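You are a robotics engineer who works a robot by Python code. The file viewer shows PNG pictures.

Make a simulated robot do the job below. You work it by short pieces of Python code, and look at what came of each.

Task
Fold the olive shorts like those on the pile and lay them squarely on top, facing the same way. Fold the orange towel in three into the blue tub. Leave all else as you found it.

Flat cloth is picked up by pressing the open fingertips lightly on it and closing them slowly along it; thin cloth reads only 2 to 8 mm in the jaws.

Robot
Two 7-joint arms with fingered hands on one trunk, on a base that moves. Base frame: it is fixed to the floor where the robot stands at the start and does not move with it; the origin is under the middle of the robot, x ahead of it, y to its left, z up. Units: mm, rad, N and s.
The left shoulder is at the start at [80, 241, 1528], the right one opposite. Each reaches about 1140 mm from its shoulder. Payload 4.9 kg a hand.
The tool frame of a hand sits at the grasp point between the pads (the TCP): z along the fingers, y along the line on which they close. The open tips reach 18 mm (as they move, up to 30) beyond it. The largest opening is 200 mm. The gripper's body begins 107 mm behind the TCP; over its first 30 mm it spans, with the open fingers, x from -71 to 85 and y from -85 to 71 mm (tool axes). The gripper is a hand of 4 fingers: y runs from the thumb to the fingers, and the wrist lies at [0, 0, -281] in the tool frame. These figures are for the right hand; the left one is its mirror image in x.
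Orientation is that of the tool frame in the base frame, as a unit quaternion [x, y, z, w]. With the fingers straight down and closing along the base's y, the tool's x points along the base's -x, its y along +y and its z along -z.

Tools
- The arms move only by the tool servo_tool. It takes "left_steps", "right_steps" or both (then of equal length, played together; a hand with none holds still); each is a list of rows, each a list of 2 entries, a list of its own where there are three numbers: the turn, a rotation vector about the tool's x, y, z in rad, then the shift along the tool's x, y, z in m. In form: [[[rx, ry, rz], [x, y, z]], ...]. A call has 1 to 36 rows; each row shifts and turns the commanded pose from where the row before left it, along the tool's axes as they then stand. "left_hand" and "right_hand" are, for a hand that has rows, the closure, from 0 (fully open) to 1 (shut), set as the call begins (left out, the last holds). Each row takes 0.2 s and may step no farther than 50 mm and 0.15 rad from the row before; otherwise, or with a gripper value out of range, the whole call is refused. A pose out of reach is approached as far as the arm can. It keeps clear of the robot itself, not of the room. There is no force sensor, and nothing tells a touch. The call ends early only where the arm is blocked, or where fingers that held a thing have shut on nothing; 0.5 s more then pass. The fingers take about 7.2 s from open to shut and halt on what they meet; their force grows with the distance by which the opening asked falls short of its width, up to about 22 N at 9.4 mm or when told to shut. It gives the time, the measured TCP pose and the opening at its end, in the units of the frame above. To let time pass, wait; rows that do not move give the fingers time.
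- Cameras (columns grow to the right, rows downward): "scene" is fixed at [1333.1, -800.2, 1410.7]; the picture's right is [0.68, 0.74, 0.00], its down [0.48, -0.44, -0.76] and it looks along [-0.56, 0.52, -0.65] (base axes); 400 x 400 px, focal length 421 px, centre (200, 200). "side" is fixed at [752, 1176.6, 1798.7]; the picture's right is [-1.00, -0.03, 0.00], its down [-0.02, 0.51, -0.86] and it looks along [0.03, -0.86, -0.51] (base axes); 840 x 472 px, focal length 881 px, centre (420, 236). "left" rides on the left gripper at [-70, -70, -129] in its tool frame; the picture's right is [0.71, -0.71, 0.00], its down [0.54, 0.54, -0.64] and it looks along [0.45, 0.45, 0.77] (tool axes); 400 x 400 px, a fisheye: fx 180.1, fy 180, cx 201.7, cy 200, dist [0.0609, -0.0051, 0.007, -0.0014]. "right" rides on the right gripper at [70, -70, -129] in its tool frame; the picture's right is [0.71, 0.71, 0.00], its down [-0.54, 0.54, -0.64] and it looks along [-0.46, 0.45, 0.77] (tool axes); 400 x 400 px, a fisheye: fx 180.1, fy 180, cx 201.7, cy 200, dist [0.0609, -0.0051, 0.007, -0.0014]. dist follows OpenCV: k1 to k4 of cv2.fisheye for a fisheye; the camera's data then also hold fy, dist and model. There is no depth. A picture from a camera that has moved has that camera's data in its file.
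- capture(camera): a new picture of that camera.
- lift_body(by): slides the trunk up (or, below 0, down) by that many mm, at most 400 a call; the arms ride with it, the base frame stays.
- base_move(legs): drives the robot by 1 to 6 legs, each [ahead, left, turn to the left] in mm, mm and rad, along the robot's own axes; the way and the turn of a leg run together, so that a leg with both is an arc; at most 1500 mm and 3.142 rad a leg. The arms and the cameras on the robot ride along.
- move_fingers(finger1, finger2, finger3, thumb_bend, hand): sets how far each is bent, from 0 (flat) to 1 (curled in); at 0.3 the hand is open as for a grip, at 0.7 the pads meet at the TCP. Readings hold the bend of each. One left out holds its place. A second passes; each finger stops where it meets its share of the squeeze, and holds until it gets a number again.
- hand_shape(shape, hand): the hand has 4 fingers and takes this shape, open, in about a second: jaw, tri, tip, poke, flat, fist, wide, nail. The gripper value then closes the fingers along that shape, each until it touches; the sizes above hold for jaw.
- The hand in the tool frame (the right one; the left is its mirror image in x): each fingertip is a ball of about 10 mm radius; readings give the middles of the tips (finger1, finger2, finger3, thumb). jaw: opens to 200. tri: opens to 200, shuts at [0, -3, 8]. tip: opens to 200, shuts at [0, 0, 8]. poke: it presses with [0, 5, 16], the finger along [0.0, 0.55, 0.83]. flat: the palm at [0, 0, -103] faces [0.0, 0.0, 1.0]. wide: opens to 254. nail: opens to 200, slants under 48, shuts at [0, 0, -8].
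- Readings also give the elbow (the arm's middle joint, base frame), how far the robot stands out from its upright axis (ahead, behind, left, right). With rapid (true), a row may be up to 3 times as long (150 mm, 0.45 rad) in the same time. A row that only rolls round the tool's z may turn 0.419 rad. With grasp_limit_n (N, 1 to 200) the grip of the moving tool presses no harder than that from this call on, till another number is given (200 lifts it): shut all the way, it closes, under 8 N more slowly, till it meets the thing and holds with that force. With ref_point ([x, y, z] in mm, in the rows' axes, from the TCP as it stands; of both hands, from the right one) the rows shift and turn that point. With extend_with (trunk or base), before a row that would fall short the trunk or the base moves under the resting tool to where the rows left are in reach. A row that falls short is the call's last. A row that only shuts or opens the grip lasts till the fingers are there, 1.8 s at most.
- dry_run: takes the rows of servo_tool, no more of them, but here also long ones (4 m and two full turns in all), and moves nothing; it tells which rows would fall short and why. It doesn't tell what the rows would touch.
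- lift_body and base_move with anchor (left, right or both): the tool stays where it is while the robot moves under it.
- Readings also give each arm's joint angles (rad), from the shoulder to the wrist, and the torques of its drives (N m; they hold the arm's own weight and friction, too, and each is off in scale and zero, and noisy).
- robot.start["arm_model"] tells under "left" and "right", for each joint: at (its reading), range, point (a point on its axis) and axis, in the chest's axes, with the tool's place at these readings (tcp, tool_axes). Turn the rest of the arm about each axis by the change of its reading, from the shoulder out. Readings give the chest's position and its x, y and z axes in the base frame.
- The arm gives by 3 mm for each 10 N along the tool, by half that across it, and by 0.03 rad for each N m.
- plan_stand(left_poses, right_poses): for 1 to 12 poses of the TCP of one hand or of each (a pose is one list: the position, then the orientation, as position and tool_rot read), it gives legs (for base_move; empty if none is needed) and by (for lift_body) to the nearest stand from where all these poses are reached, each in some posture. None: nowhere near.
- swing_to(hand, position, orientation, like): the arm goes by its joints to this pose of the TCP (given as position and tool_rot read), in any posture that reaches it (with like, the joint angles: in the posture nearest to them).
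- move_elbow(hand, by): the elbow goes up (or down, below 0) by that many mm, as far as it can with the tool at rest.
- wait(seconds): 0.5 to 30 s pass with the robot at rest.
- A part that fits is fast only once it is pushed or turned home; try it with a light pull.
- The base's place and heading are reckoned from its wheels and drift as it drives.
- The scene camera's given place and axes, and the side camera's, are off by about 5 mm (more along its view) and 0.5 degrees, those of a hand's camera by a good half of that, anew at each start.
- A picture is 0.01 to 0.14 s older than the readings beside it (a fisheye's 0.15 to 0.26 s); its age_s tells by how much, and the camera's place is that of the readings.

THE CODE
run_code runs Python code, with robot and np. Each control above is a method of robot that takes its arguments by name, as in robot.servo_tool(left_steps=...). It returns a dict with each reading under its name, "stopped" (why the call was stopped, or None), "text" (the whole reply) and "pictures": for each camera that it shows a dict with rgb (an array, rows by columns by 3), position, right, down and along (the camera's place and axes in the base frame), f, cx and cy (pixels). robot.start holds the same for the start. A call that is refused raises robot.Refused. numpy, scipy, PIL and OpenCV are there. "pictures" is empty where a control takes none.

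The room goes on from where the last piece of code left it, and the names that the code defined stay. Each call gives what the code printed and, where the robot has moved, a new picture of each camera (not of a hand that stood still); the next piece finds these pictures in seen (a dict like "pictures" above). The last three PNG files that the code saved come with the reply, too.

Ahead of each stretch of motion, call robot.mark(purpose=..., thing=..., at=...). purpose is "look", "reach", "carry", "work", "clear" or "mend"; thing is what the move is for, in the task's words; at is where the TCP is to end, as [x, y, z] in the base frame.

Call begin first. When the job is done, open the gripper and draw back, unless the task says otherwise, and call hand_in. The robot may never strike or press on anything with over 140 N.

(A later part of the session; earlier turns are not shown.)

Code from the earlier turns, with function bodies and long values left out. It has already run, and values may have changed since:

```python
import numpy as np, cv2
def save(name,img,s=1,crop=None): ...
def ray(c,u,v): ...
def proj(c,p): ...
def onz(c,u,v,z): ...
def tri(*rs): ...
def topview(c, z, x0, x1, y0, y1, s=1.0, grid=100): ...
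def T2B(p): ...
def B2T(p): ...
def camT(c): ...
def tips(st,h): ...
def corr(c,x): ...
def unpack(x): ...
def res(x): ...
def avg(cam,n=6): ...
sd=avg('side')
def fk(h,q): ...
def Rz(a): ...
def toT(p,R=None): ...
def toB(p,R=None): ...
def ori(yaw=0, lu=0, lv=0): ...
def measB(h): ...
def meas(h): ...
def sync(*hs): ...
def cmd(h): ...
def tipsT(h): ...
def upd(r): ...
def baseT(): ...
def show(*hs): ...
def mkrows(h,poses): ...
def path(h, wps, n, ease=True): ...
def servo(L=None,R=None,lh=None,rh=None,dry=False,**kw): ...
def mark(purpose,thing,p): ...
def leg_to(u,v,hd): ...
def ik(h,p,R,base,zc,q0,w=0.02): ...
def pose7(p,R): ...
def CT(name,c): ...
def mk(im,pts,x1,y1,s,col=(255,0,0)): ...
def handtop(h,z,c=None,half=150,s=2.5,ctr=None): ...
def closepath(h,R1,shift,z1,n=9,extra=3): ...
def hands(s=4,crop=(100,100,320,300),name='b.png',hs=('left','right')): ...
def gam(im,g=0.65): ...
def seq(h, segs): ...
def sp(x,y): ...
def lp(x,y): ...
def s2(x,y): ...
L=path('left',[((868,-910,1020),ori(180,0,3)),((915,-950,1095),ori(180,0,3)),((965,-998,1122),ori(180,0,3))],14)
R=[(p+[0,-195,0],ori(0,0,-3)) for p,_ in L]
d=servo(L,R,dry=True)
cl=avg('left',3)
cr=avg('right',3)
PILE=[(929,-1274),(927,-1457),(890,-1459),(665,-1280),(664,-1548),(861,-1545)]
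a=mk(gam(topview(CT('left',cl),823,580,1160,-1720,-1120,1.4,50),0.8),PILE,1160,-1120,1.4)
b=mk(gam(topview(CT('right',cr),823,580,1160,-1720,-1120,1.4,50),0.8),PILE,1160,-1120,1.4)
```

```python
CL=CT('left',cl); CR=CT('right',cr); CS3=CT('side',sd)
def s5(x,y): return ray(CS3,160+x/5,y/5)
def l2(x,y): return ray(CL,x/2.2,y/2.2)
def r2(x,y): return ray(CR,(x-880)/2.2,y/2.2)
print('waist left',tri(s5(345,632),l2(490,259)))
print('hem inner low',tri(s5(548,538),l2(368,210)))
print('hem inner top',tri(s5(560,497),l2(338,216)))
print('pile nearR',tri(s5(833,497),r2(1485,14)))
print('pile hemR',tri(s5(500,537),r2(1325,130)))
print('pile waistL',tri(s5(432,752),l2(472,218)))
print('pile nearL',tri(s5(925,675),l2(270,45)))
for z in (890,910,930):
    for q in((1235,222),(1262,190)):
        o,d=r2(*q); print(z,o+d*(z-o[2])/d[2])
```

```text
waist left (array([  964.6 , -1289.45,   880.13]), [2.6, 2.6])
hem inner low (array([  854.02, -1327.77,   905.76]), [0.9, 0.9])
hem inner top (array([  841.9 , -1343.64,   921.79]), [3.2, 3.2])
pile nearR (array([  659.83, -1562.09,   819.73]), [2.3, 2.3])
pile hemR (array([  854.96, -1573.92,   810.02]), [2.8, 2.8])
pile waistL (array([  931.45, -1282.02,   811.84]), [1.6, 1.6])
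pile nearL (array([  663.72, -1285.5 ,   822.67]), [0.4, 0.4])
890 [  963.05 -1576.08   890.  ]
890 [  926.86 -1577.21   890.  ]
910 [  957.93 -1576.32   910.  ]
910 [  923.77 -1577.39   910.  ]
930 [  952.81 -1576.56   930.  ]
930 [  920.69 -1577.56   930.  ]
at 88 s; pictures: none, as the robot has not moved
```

```python
def both(wps,n,dv=-193,vl=-1311,ease=True):
    L=path('left',[((u,vl,z),ori(180,pt,3)) for u,z,pt in wps],n,ease)
    R=path('right',[((u,vl+dv,z),ori(0,pt,-3)) for u,z,pt in wps],n,ease)
    return L,R
mark('carry','olive shorts',(905,-1504,1040))
L,R=both([(932,1085,-22),(908,1040,-35)],9)
d=servo(L,R,dry=True)
def sidepic(crop=(160,0,400,180),s=5,name='c.png'):
    c=robot.capture(camera='side')['pictures']['side']; save(name,gam(c['rgb'],0.8),s,crop); return c
if 'every row is in reach' in d['text']:
    r=servo(L,R); show(); cs=hands(2.2,(0,0,400,400)); sidepic()
```

```text
every row is in reach
left fingertips at the last pose, as now bent (base frame): [[1180.0, -1020.0, 966.0], [1283.0, -997.0, 1033.0], [1370.0, -954.0, 1102.0], [1278.0, -977.0, 1034.0]]
right fingertips at the last pose, as now bent (base frame): [[1249.0, -1196.0, 969.0], [1335.0, -1157.0, 1038.0], [1430.0, -1141.0, 1101.0], [1343.0, -1180.0, 1036.0]]
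left T [  907.71 -1309.95  1039.6 ] err [-0.29  1.05 -0.4 ] rot err 0.005 open 5.6 q [0.595, 1.548, -1.894, 2.128, 0.733, -1.26, 0.103] elbow [ 667.54 -903.11 1386.  ]
   tips(tool) [-0.8, 12.5, 6.9] [0.0, -8.1, 7.0] tipsT [  910.78 -1322.8   1034.14] [  911.89 -1302.23  1033.47] tq [2.49, 30.77, 14.73, 0.51, -1.29, -0.81, 0.15]
right T [  907.45 -1502.91  1039.7 ] err [-0.55  1.09 -0.3 ] rot err 0.005 open 19.5 q [0.904, 1.316, -1.784, 2.239, 0.637, -1.443, -0.091] elbow [  647.23 -1919.59  1287.  ]
   tips(tool) [0.1, 13.5, 4.0] [0.1, -12.0, 5.3] tipsT [  909.48 -1489.23  1037.05] [  910.53 -1514.64  1034.69] tq [2.39, 23.65, 8.93, 8.09, -1.15, -0.15, -0.25]
t 90.6 base [  229.   -1395.39] 4.21 deg chest z 1408.4
at 91 s; pictures: scene, right, left, side, b.png, c.png
```

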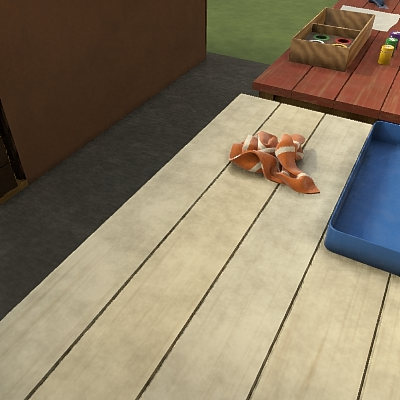

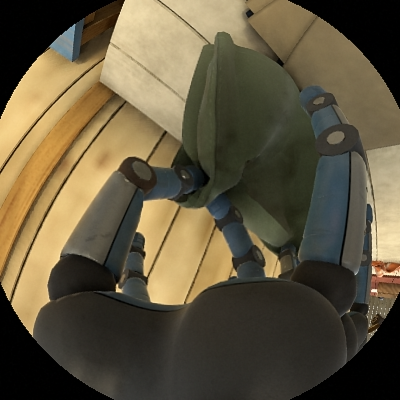

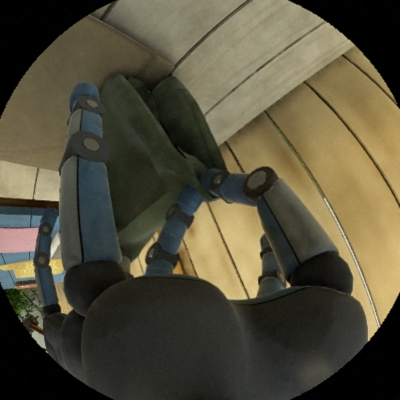

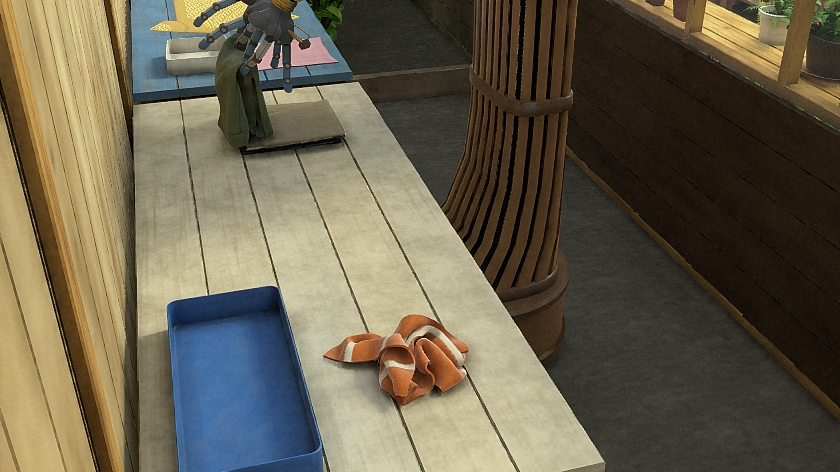

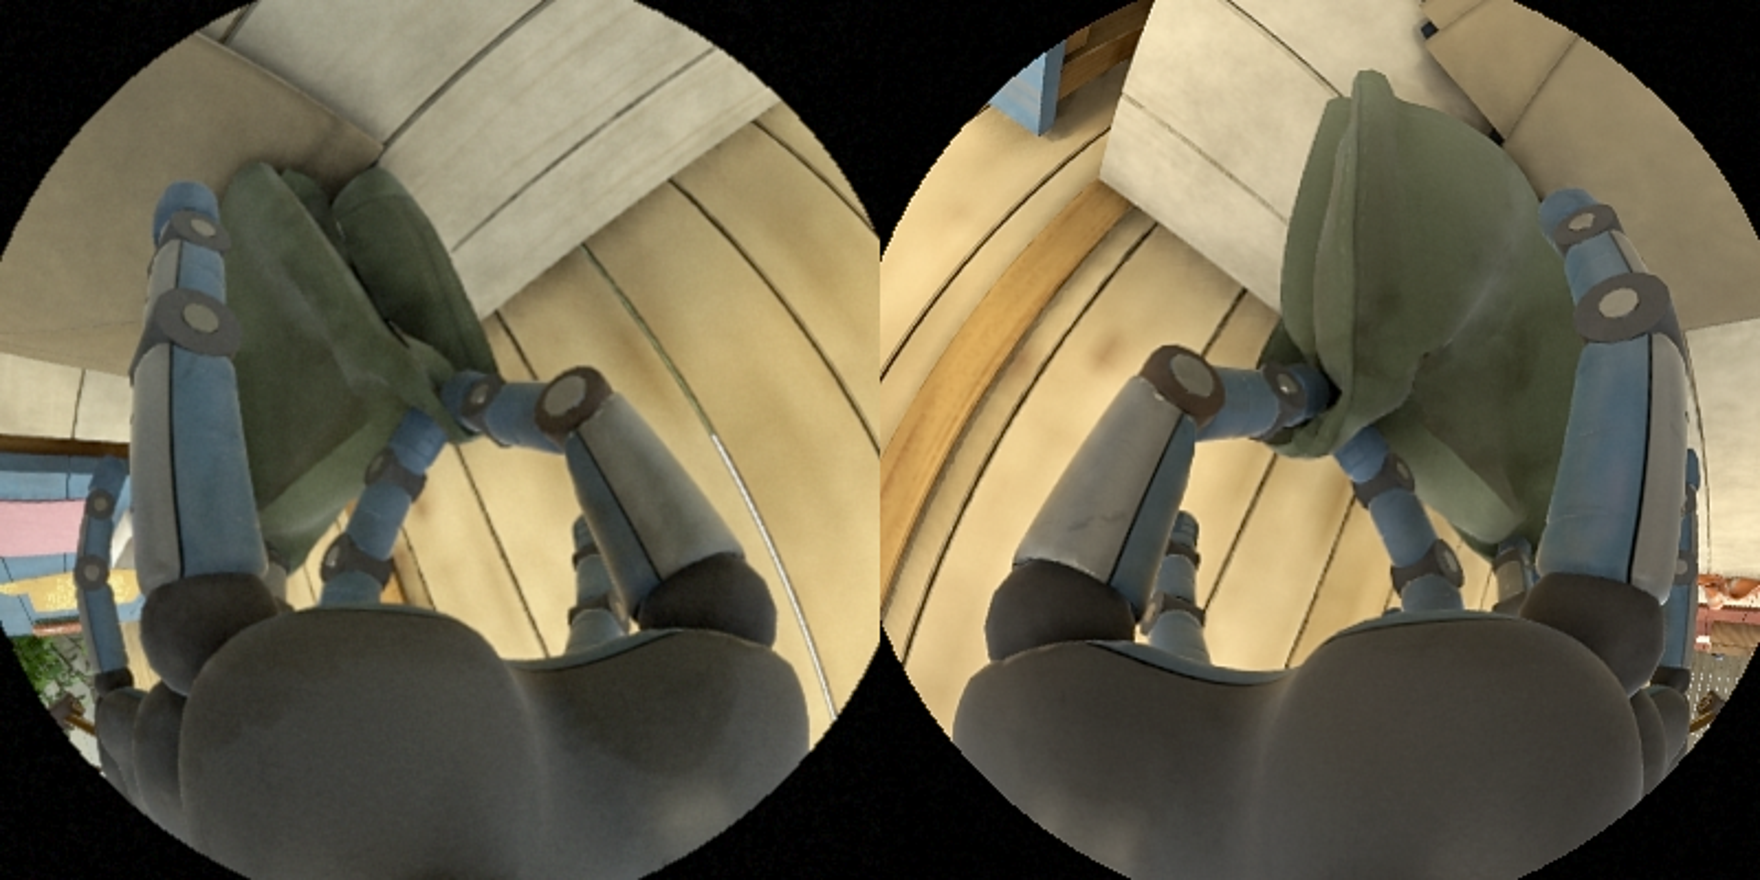

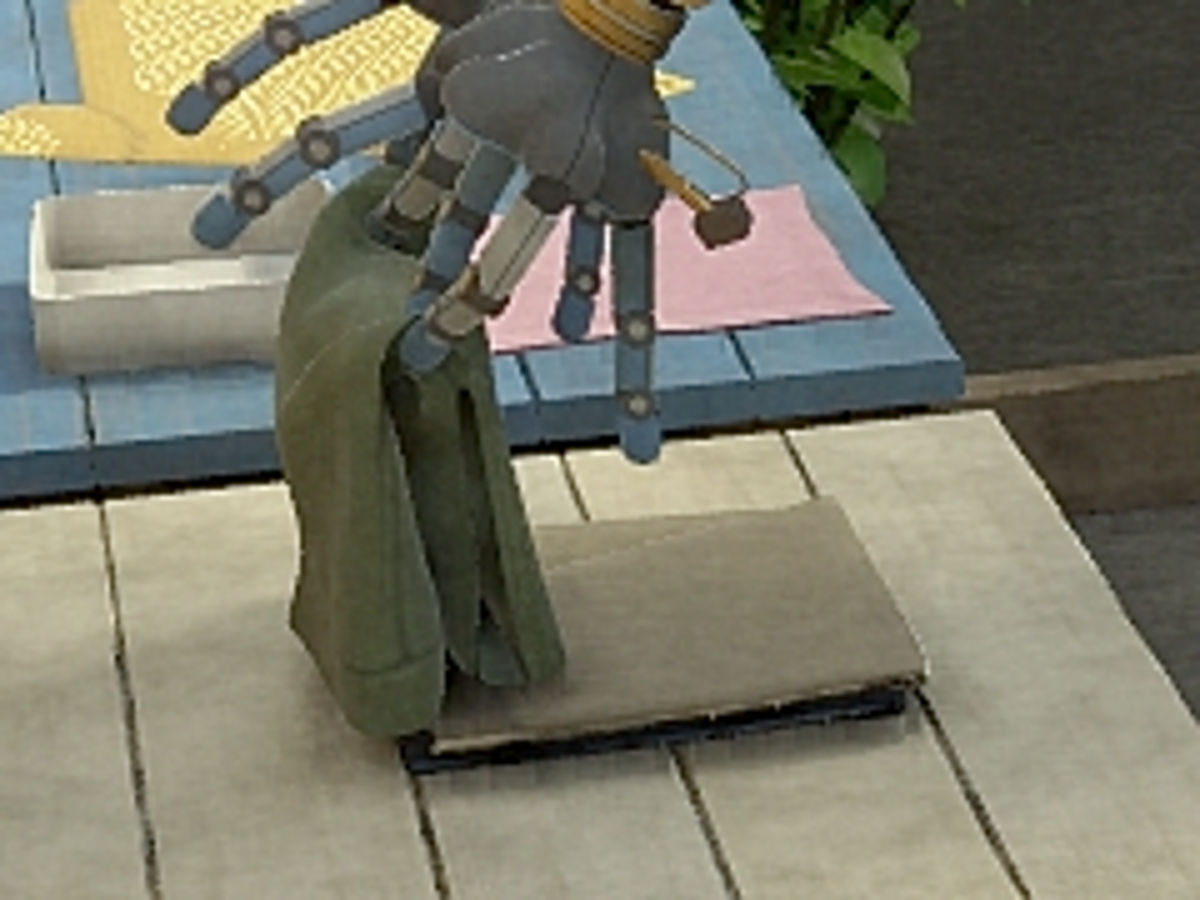

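```python
mark('carry','olive shorts',(790,-1504,985))
L,R=both([(845,1025,-37),(785,980,-36)],8)
r=servo(L,R); show(); cs=hands(2.2,(0,0,400,400)); sidepic((190,20,410,180),5.5)
```

```text
left T [  784.48 -1309.55   979.4 ] err [-0.52  1.45 -0.6 ] rot err 0.005 open 5.6 q [0.611, 1.422, -2.077, 2.354, 0.457, -1.449, 0.314] elbow [ 655.28 -899.08 1323.  ]
   tips(tool) [-0.8, 12.5, 6.9] [0.0, -8.1, 7.0] tipsT [  787.68 -1322.38   973.97] [  788.76 -1301.8    973.38] tq [2.15, 27.2, 12.23, 3.82, -1.24, -0.93, 0.13]
right T [  783.99 -1502.54   980.3 ] err [-1.01  1.46  0.3 ] rot err 0.005 open 19.5 q [0.979, 1.213, -2.059, 2.459, 0.335, -1.557, 0.079] elbow [  609.65 -1931.45  1234.  ]
   tips(tool) [0.1, 13.5, 4.0] [0.1, -12.0, 5.3] tipsT [  786.05 -1488.86   977.72] [  787.24 -1514.25   975.36] tq [1.21, 20.39, 5.94, 12.72, -0.91, -0.41, -0.21]
t 93.2 base [  229.   -1395.39] 4.21 deg chest z 1408.7
at 93 s; pictures: scene, right, left, side, b.png, c.png
```

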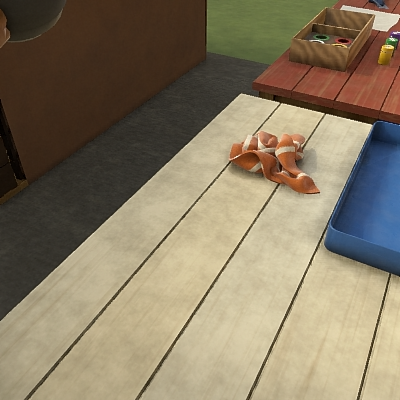

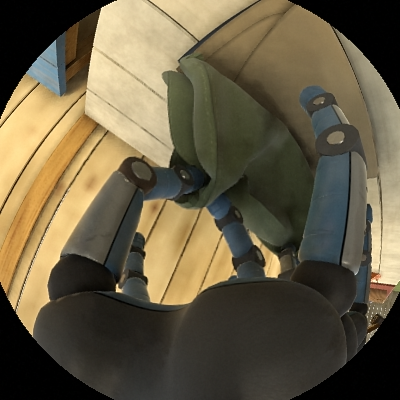

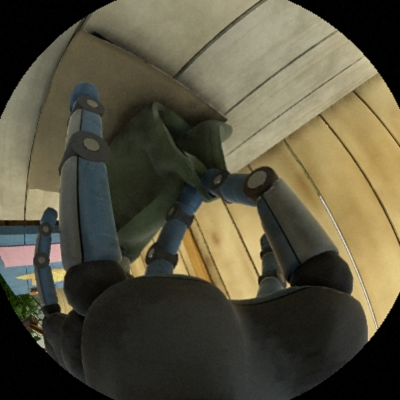

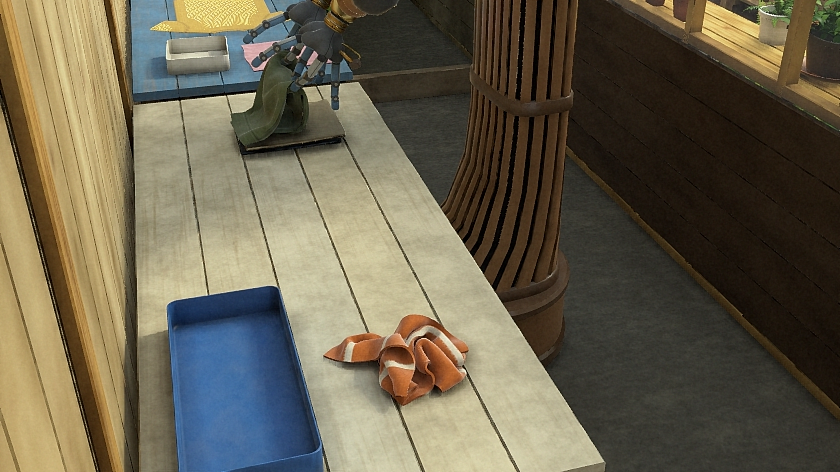

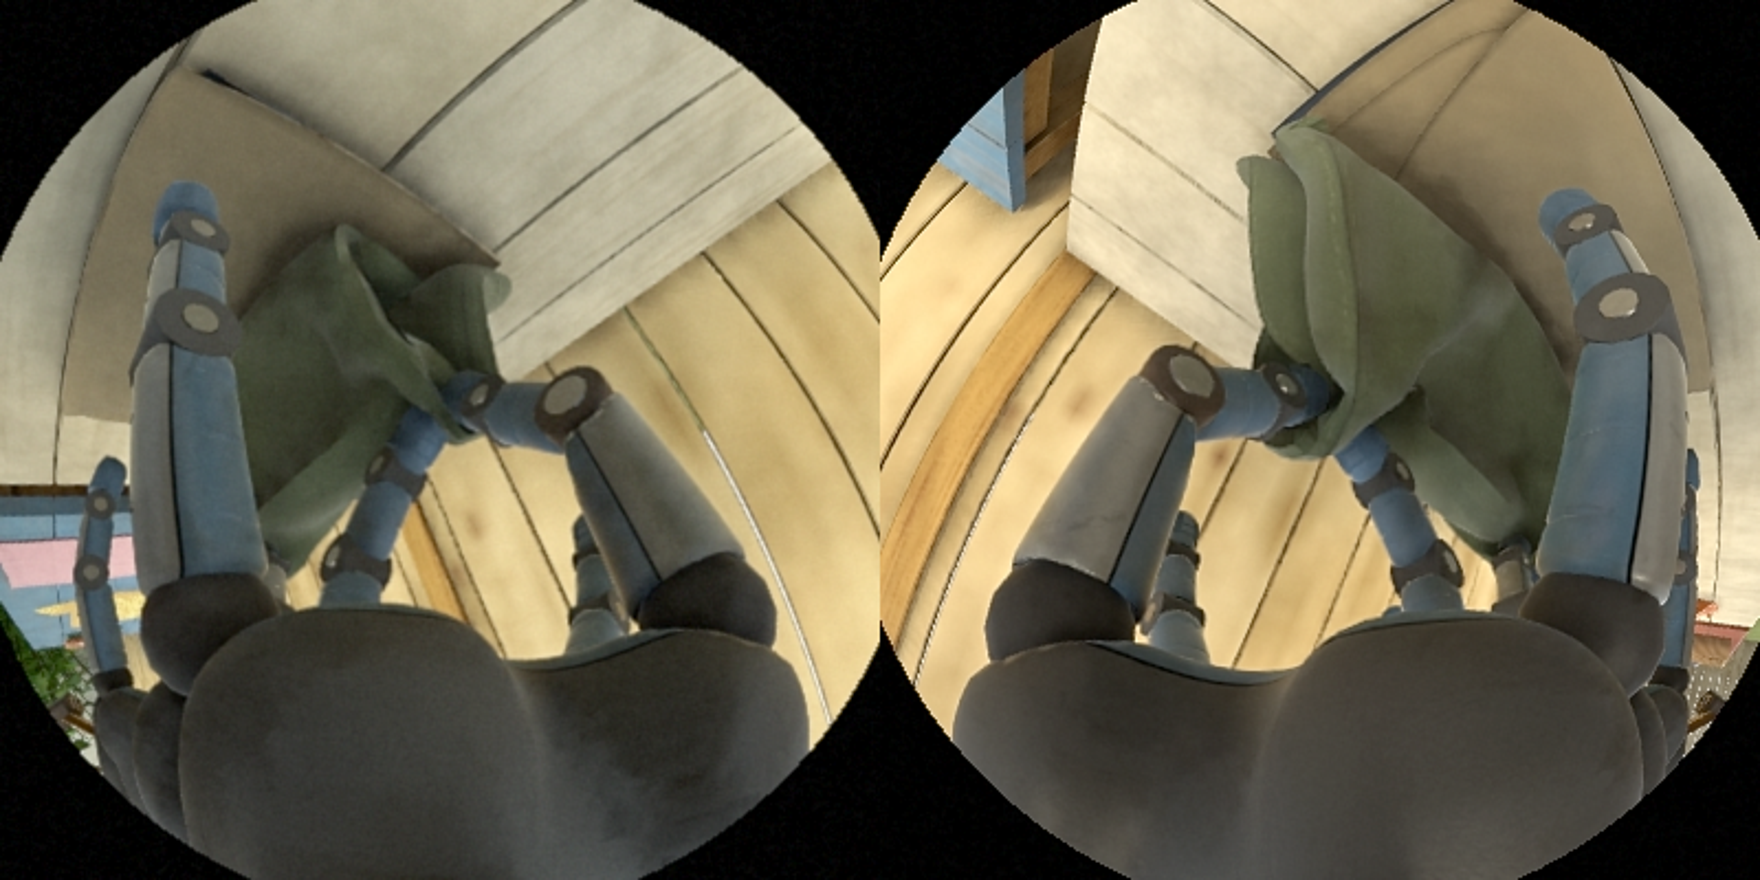

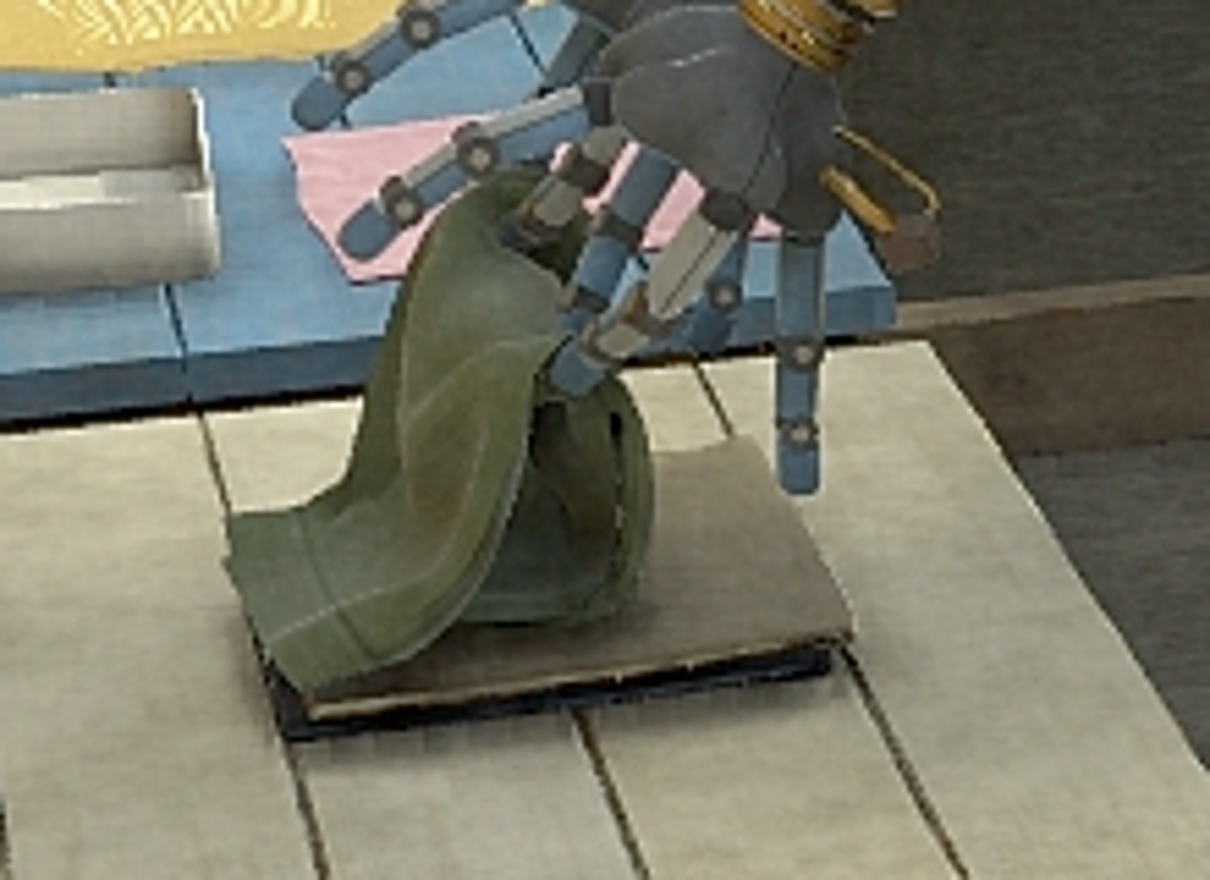

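```python
mark('carry','olive shorts',(692,-1504,870))
L,R=both([(738,930,-28),(705,892,-21),(692,870,-16)],9)
d=servo(L,R,dry=True)
if 'every row is in reach' in d['text']:
    r=servo(L,R); show(); cs=hands(2.2,(0,0,400,400)); sidepic((200,40,420,180),6)
```

```text
every row is in reach
left fingertips at the last pose, as now bent (base frame): [[958.0, -1092.0, 832.0], [1077.0, -1065.0, 863.0], [1179.0, -1017.0, 896.0], [1071.0, -1045.0, 862.0]]
right fingertips at the last pose, as now bent (base frame): [[1027.0, -1271.0, 832.0], [1129.0, -1225.0, 867.0], [1238.0, -1203.0, 896.0], [1136.0, -1247.0, 865.0]]
left T [  692.11 -1310.03   869.5 ] err [ 0.11  0.97 -0.5 ] rot err 0.004 open 5.6 q [0.618, 1.312, -2.183, 2.265, 0.66, -1.311, 0.253] elbow [ 642.34 -903.25 1272.  ]
   tips(tool) [-0.8, 12.5, 6.9] [0.0, -8.1, 7.0] tipsT [  693.2  -1322.88   863.32] [  694.09 -1302.31   862.36] tq [2.03, 25.74, 10.67, 5.92, -0.3, -0.52, 0.15]
right T [  691.75 -1502.96   870.2 ] err [-0.25  1.04  0.2 ] rot err 0.004 open 19.5 q [1.012, 1.131, -2.192, 2.361, 0.539, -1.457, 0.045] elbow [  586.55 -1928.07  1197.  ]
   tips(tool) [0.1, 13.5, 4.0] [0.1, -12.0, 5.3] tipsT [  692.68 -1489.27   867.06] [  693.21 -1514.66   864.45] tq [1.75, 18.26, 4.31, 14.4, -0.36, 0.12, -0.19]
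t 95.5 base [  229.   -1395.39] 4.21 deg chest z 1408.9
at 96 s; pictures: scene, right, left, side, b.png, c.png
```

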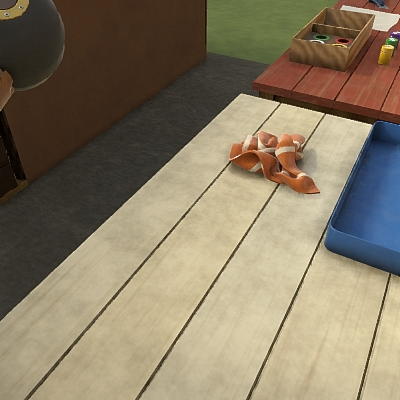

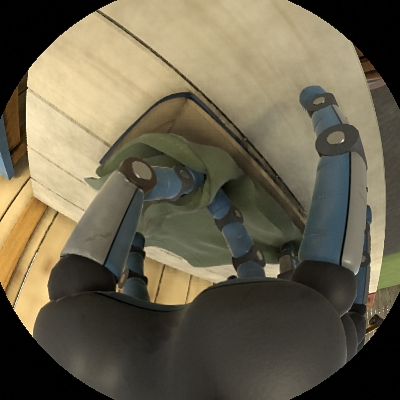

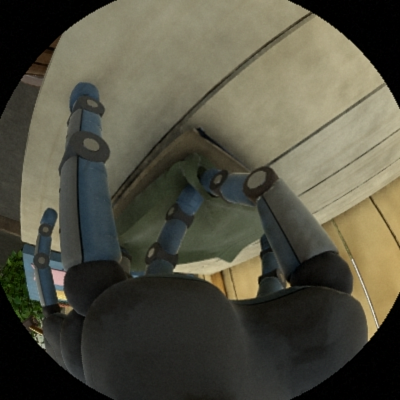

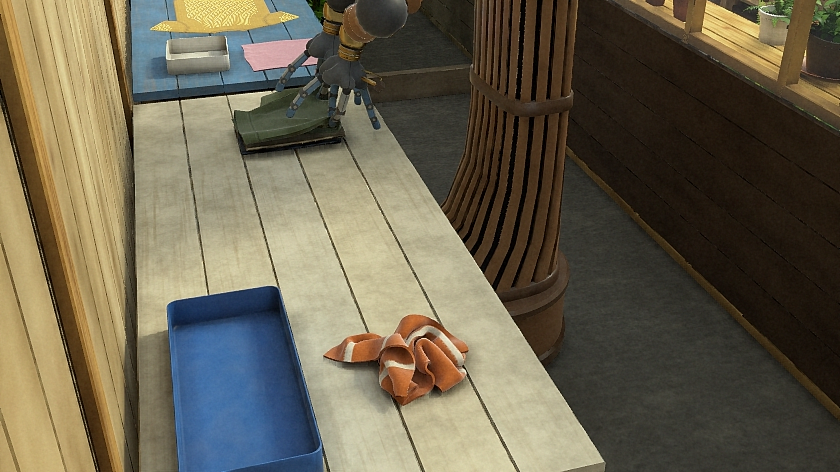

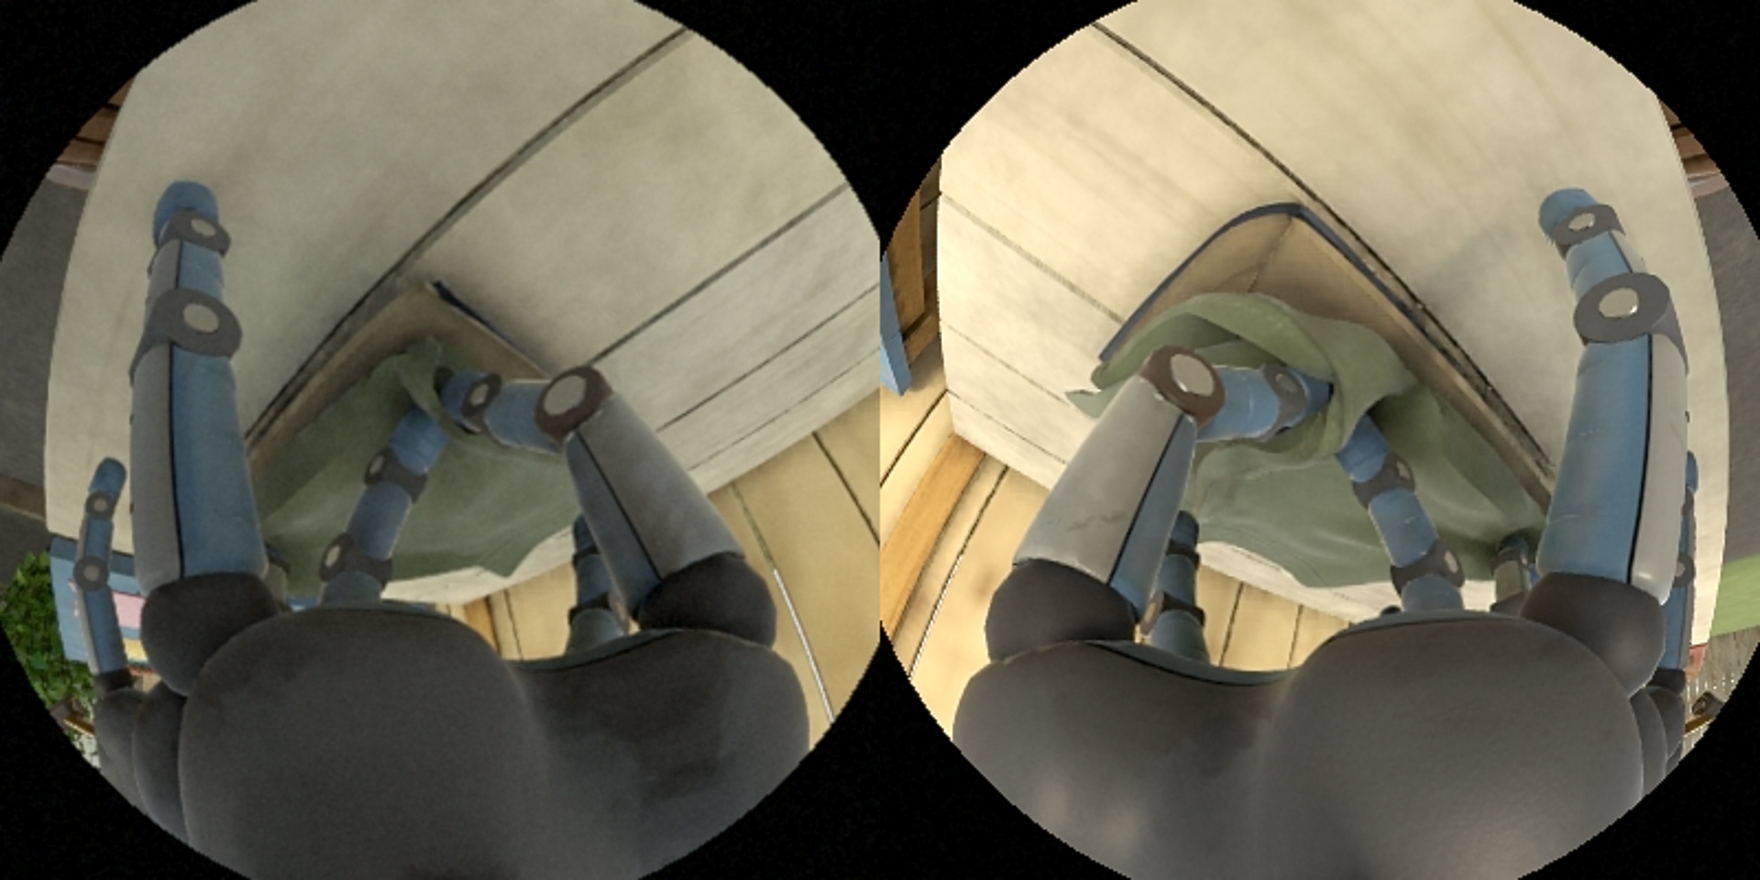

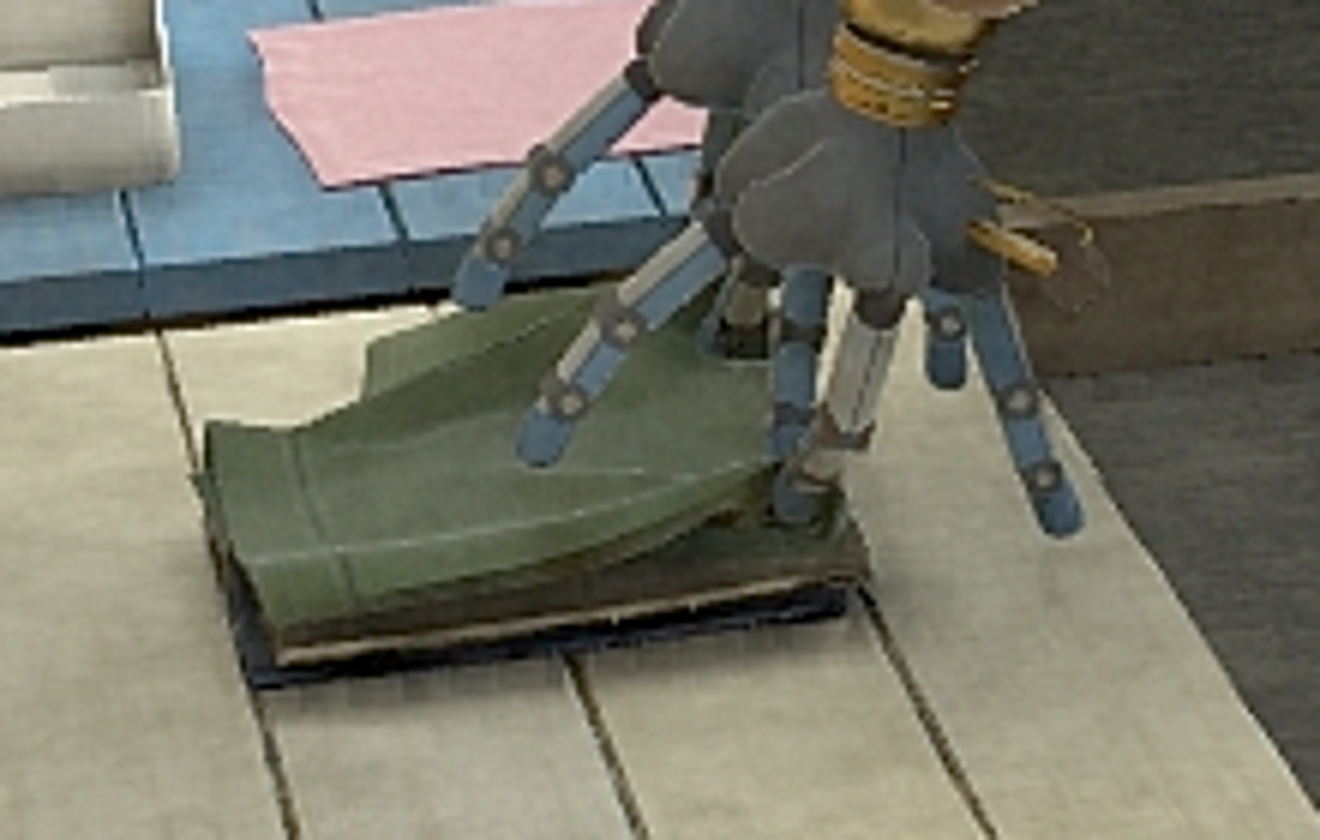

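```python
PILE=[(930,-1279),(928,-1462),(890,-1463),(662,-1285),(659,-1561),(857,-1573),(848,-1590)]
a=mk(gam(topview(CT('left',cs[0]),830,600,1000,-1650,-1200,1.9,50),0.7),PILE,1000,-1200,1.9)
b=mk(gam(topview(CT('right',cs[1]),830,600,1000,-1650,-1200,1.9,50),0.7),PILE,1000,-1200,1.9)
save('a.png',np.hstack([a,b]))
save('b.png',np.hstack([gam(c['rgb'][70:290,70:320],0.65) for c in cs]),3.5)
```

```text
at 96 s; pictures: a.png, b.png
```

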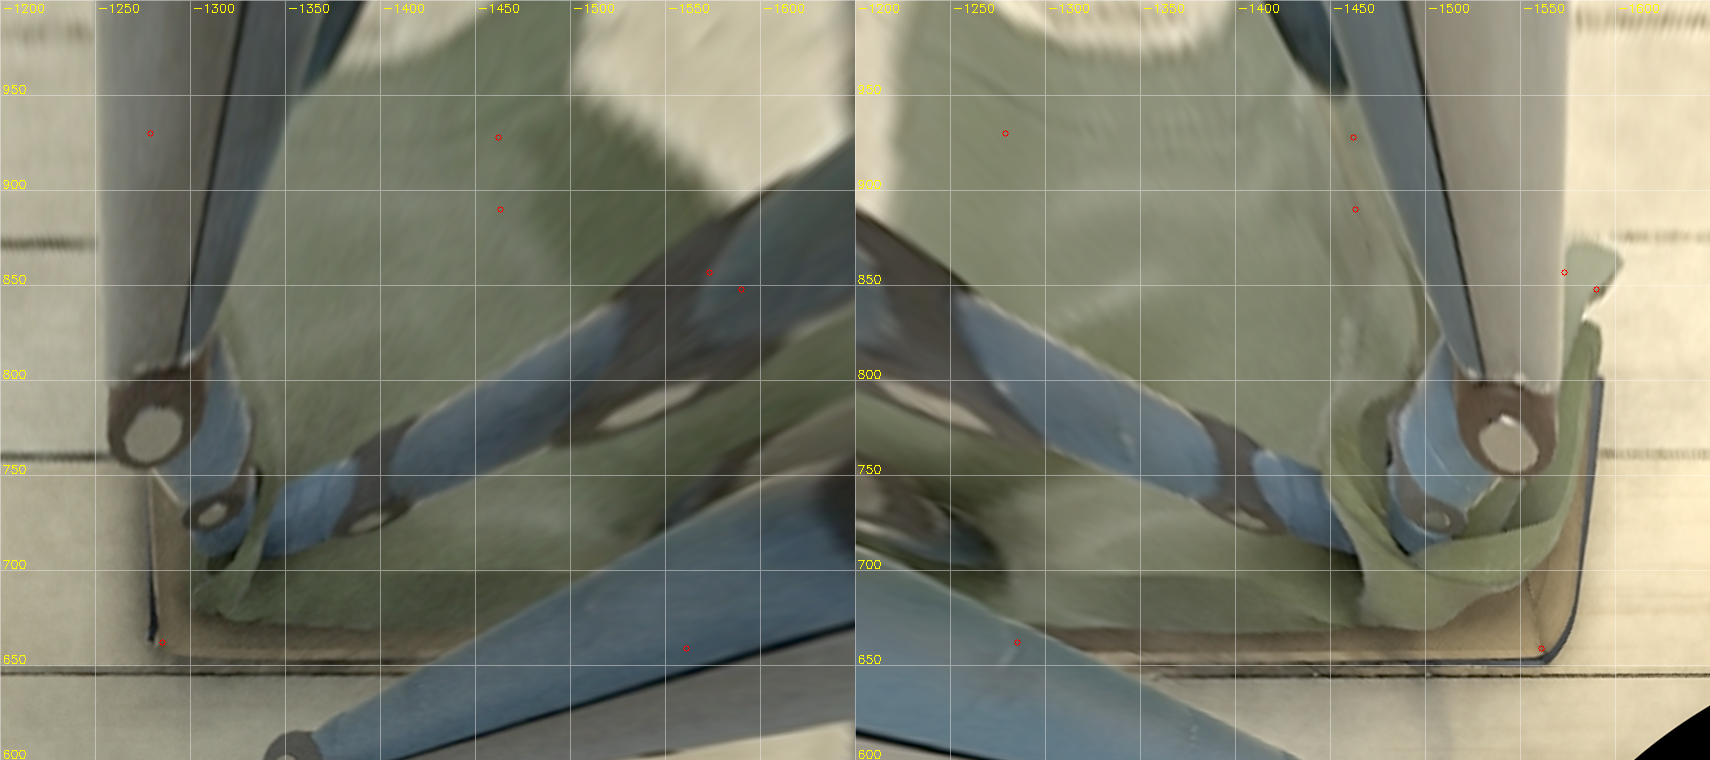

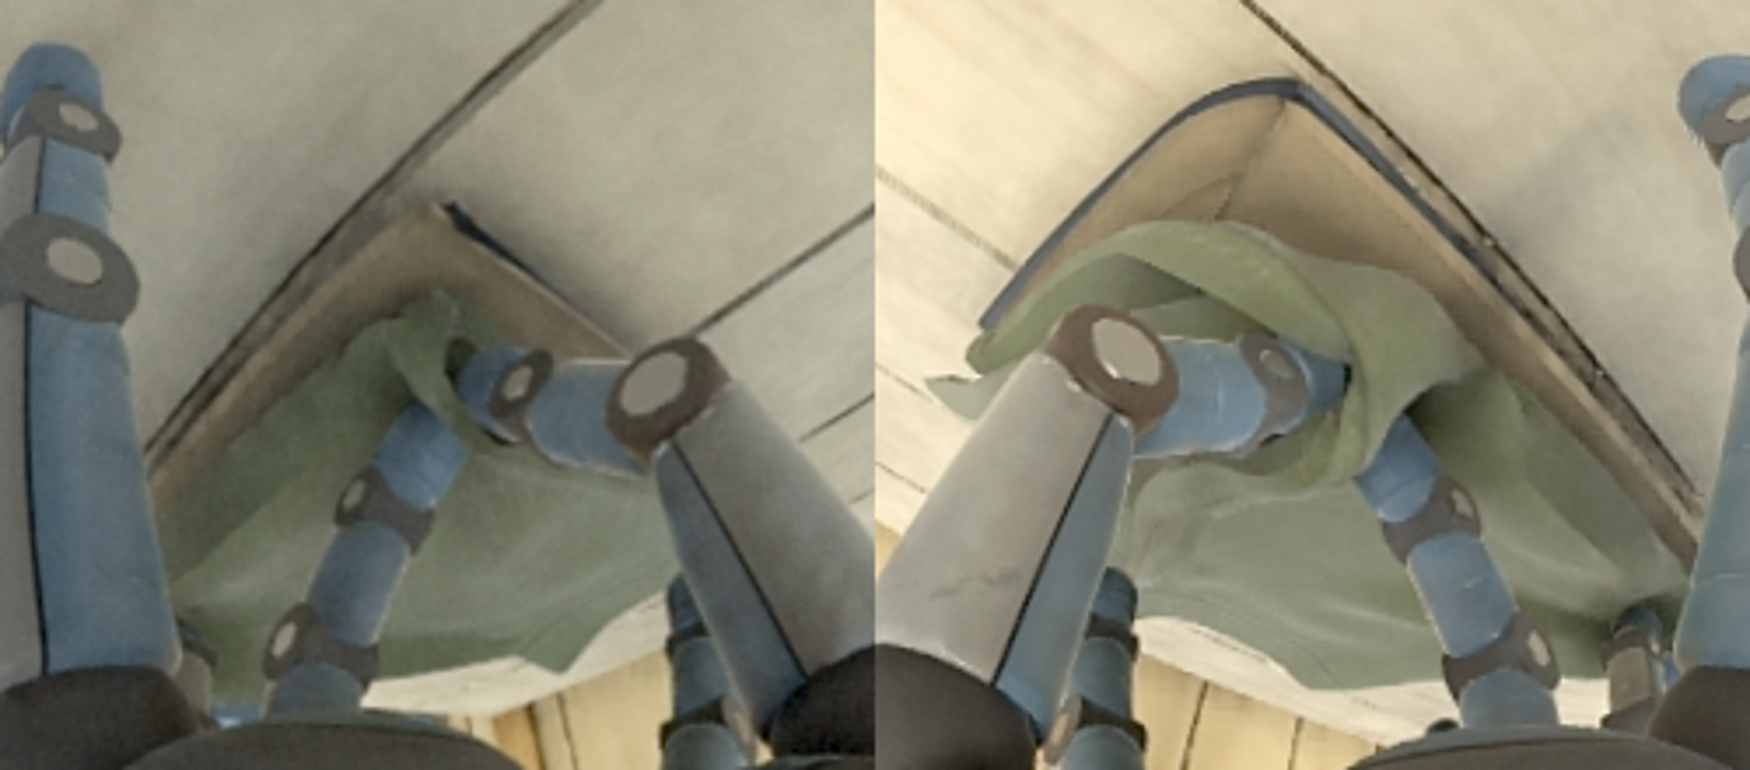

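```python
mark('carry','olive shorts',(684,-1504,866))
r=servo(seq('left',[((688,-1308,866),ori(180,-15,3),2)]),seq('right',[((683,-1504,866),ori(0,-15,-3),2)]))
mark('clear','olive shorts',(720,-1580,990))
L=seq('left',[((688,-1305,867),ori(180,-15,3),2),((688,-1278,871),ori(180,-14,3),7),((688,-1258,885),ori(180,-12,3),2),((700,-1245,930),ori(180,-6,2),2),((725,-1235,990),ori(180,0,0),3)])
R=seq('right',[((683,-1507,867),ori(0,-15,-3),2),((683,-1542,871),ori(0,-14,-3),7),((683,-1572,885),ori(0,-12,-3),2),((698,-1585,930),ori(0,-6,-2),2),((725,-1580,990),ori(0,0,0),3)])
d=servo(L,R,dry=True)
if 'every row is in reach' in d['text']:
    r=servo(L,R,0.68,0.68); show(); cs=hands(2.2,(0,0,400,400)); sidepic((200,60,420,180),6)
    a=mk(gam(topview(CT('left',cs[0]),836,600,1000,-1650,-1200,1.9,50),0.7),PILE,1000,-1200,1.9)
    b=mk(gam(topview(CT('right',cs[1]),836,600,1000,-1650,-1200,1.9,50),0.7),PILE,1000,-1200,1.9)
    save('a.png',np.hstack([a,b]))
```

```text
every row is in reach
left fingertips at the last pose, as now bent (base frame): [[960.0, -1010.0, 987.0], [1081.0, -983.0, 982.0], [1189.0, -935.0, 984.0], [1077.0, -963.0, 982.0]]
right fingertips at the last pose, as now bent (base frame): [[1077.0, -1336.0, 984.0], [1183.0, -1287.0, 986.0], [1296.0, -1264.0, 984.0], [1190.0, -1310.0, 985.0]]
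left T [  724.61 -1233.24   988.9 ] err [-0.39  1.76 -1.1 ] rot err 0.004 open 63.6 q [0.731, 1.618, -1.957, 2.227, 1.36, -1.236, -0.12] elbow [ 630.42 -853.02 1414.  ]
   tips(tool) [-0.2, 41.8, 7.3] [0.0, -40.5, 7.6] tipsT [  724.43 -1275.06   981.71] [  724.64 -1192.76   981.19] tq [0.93, 27.65, 12.97, 1.12, -0.19, -0.07, 0.25]
right T [  724.99 -1579.26   990.3 ] err [-0.01  0.74  0.3 ] rot err 0.005 open 64.3 q [1.059, 1.415, -1.864, 2.328, 1.248, -1.466, -0.188] elbow [  602.84 -1974.58  1328.  ]
   tips(tool) [-0.2, 41.5, 7.7] [-0.2, -42.7, 9.5] tipsT [  725.3  -1537.73   982.75] [  725.11 -1621.92   980.65] tq [1.34, 21.36, 7.44, 9.49, -0.03, 0.33, -0.1]
t 100.9 base [  229.   -1395.39] 4.21 deg chest z 1408.5
at 101 s; pictures: scene, right, left, side, b.png, c.png, a.png
```

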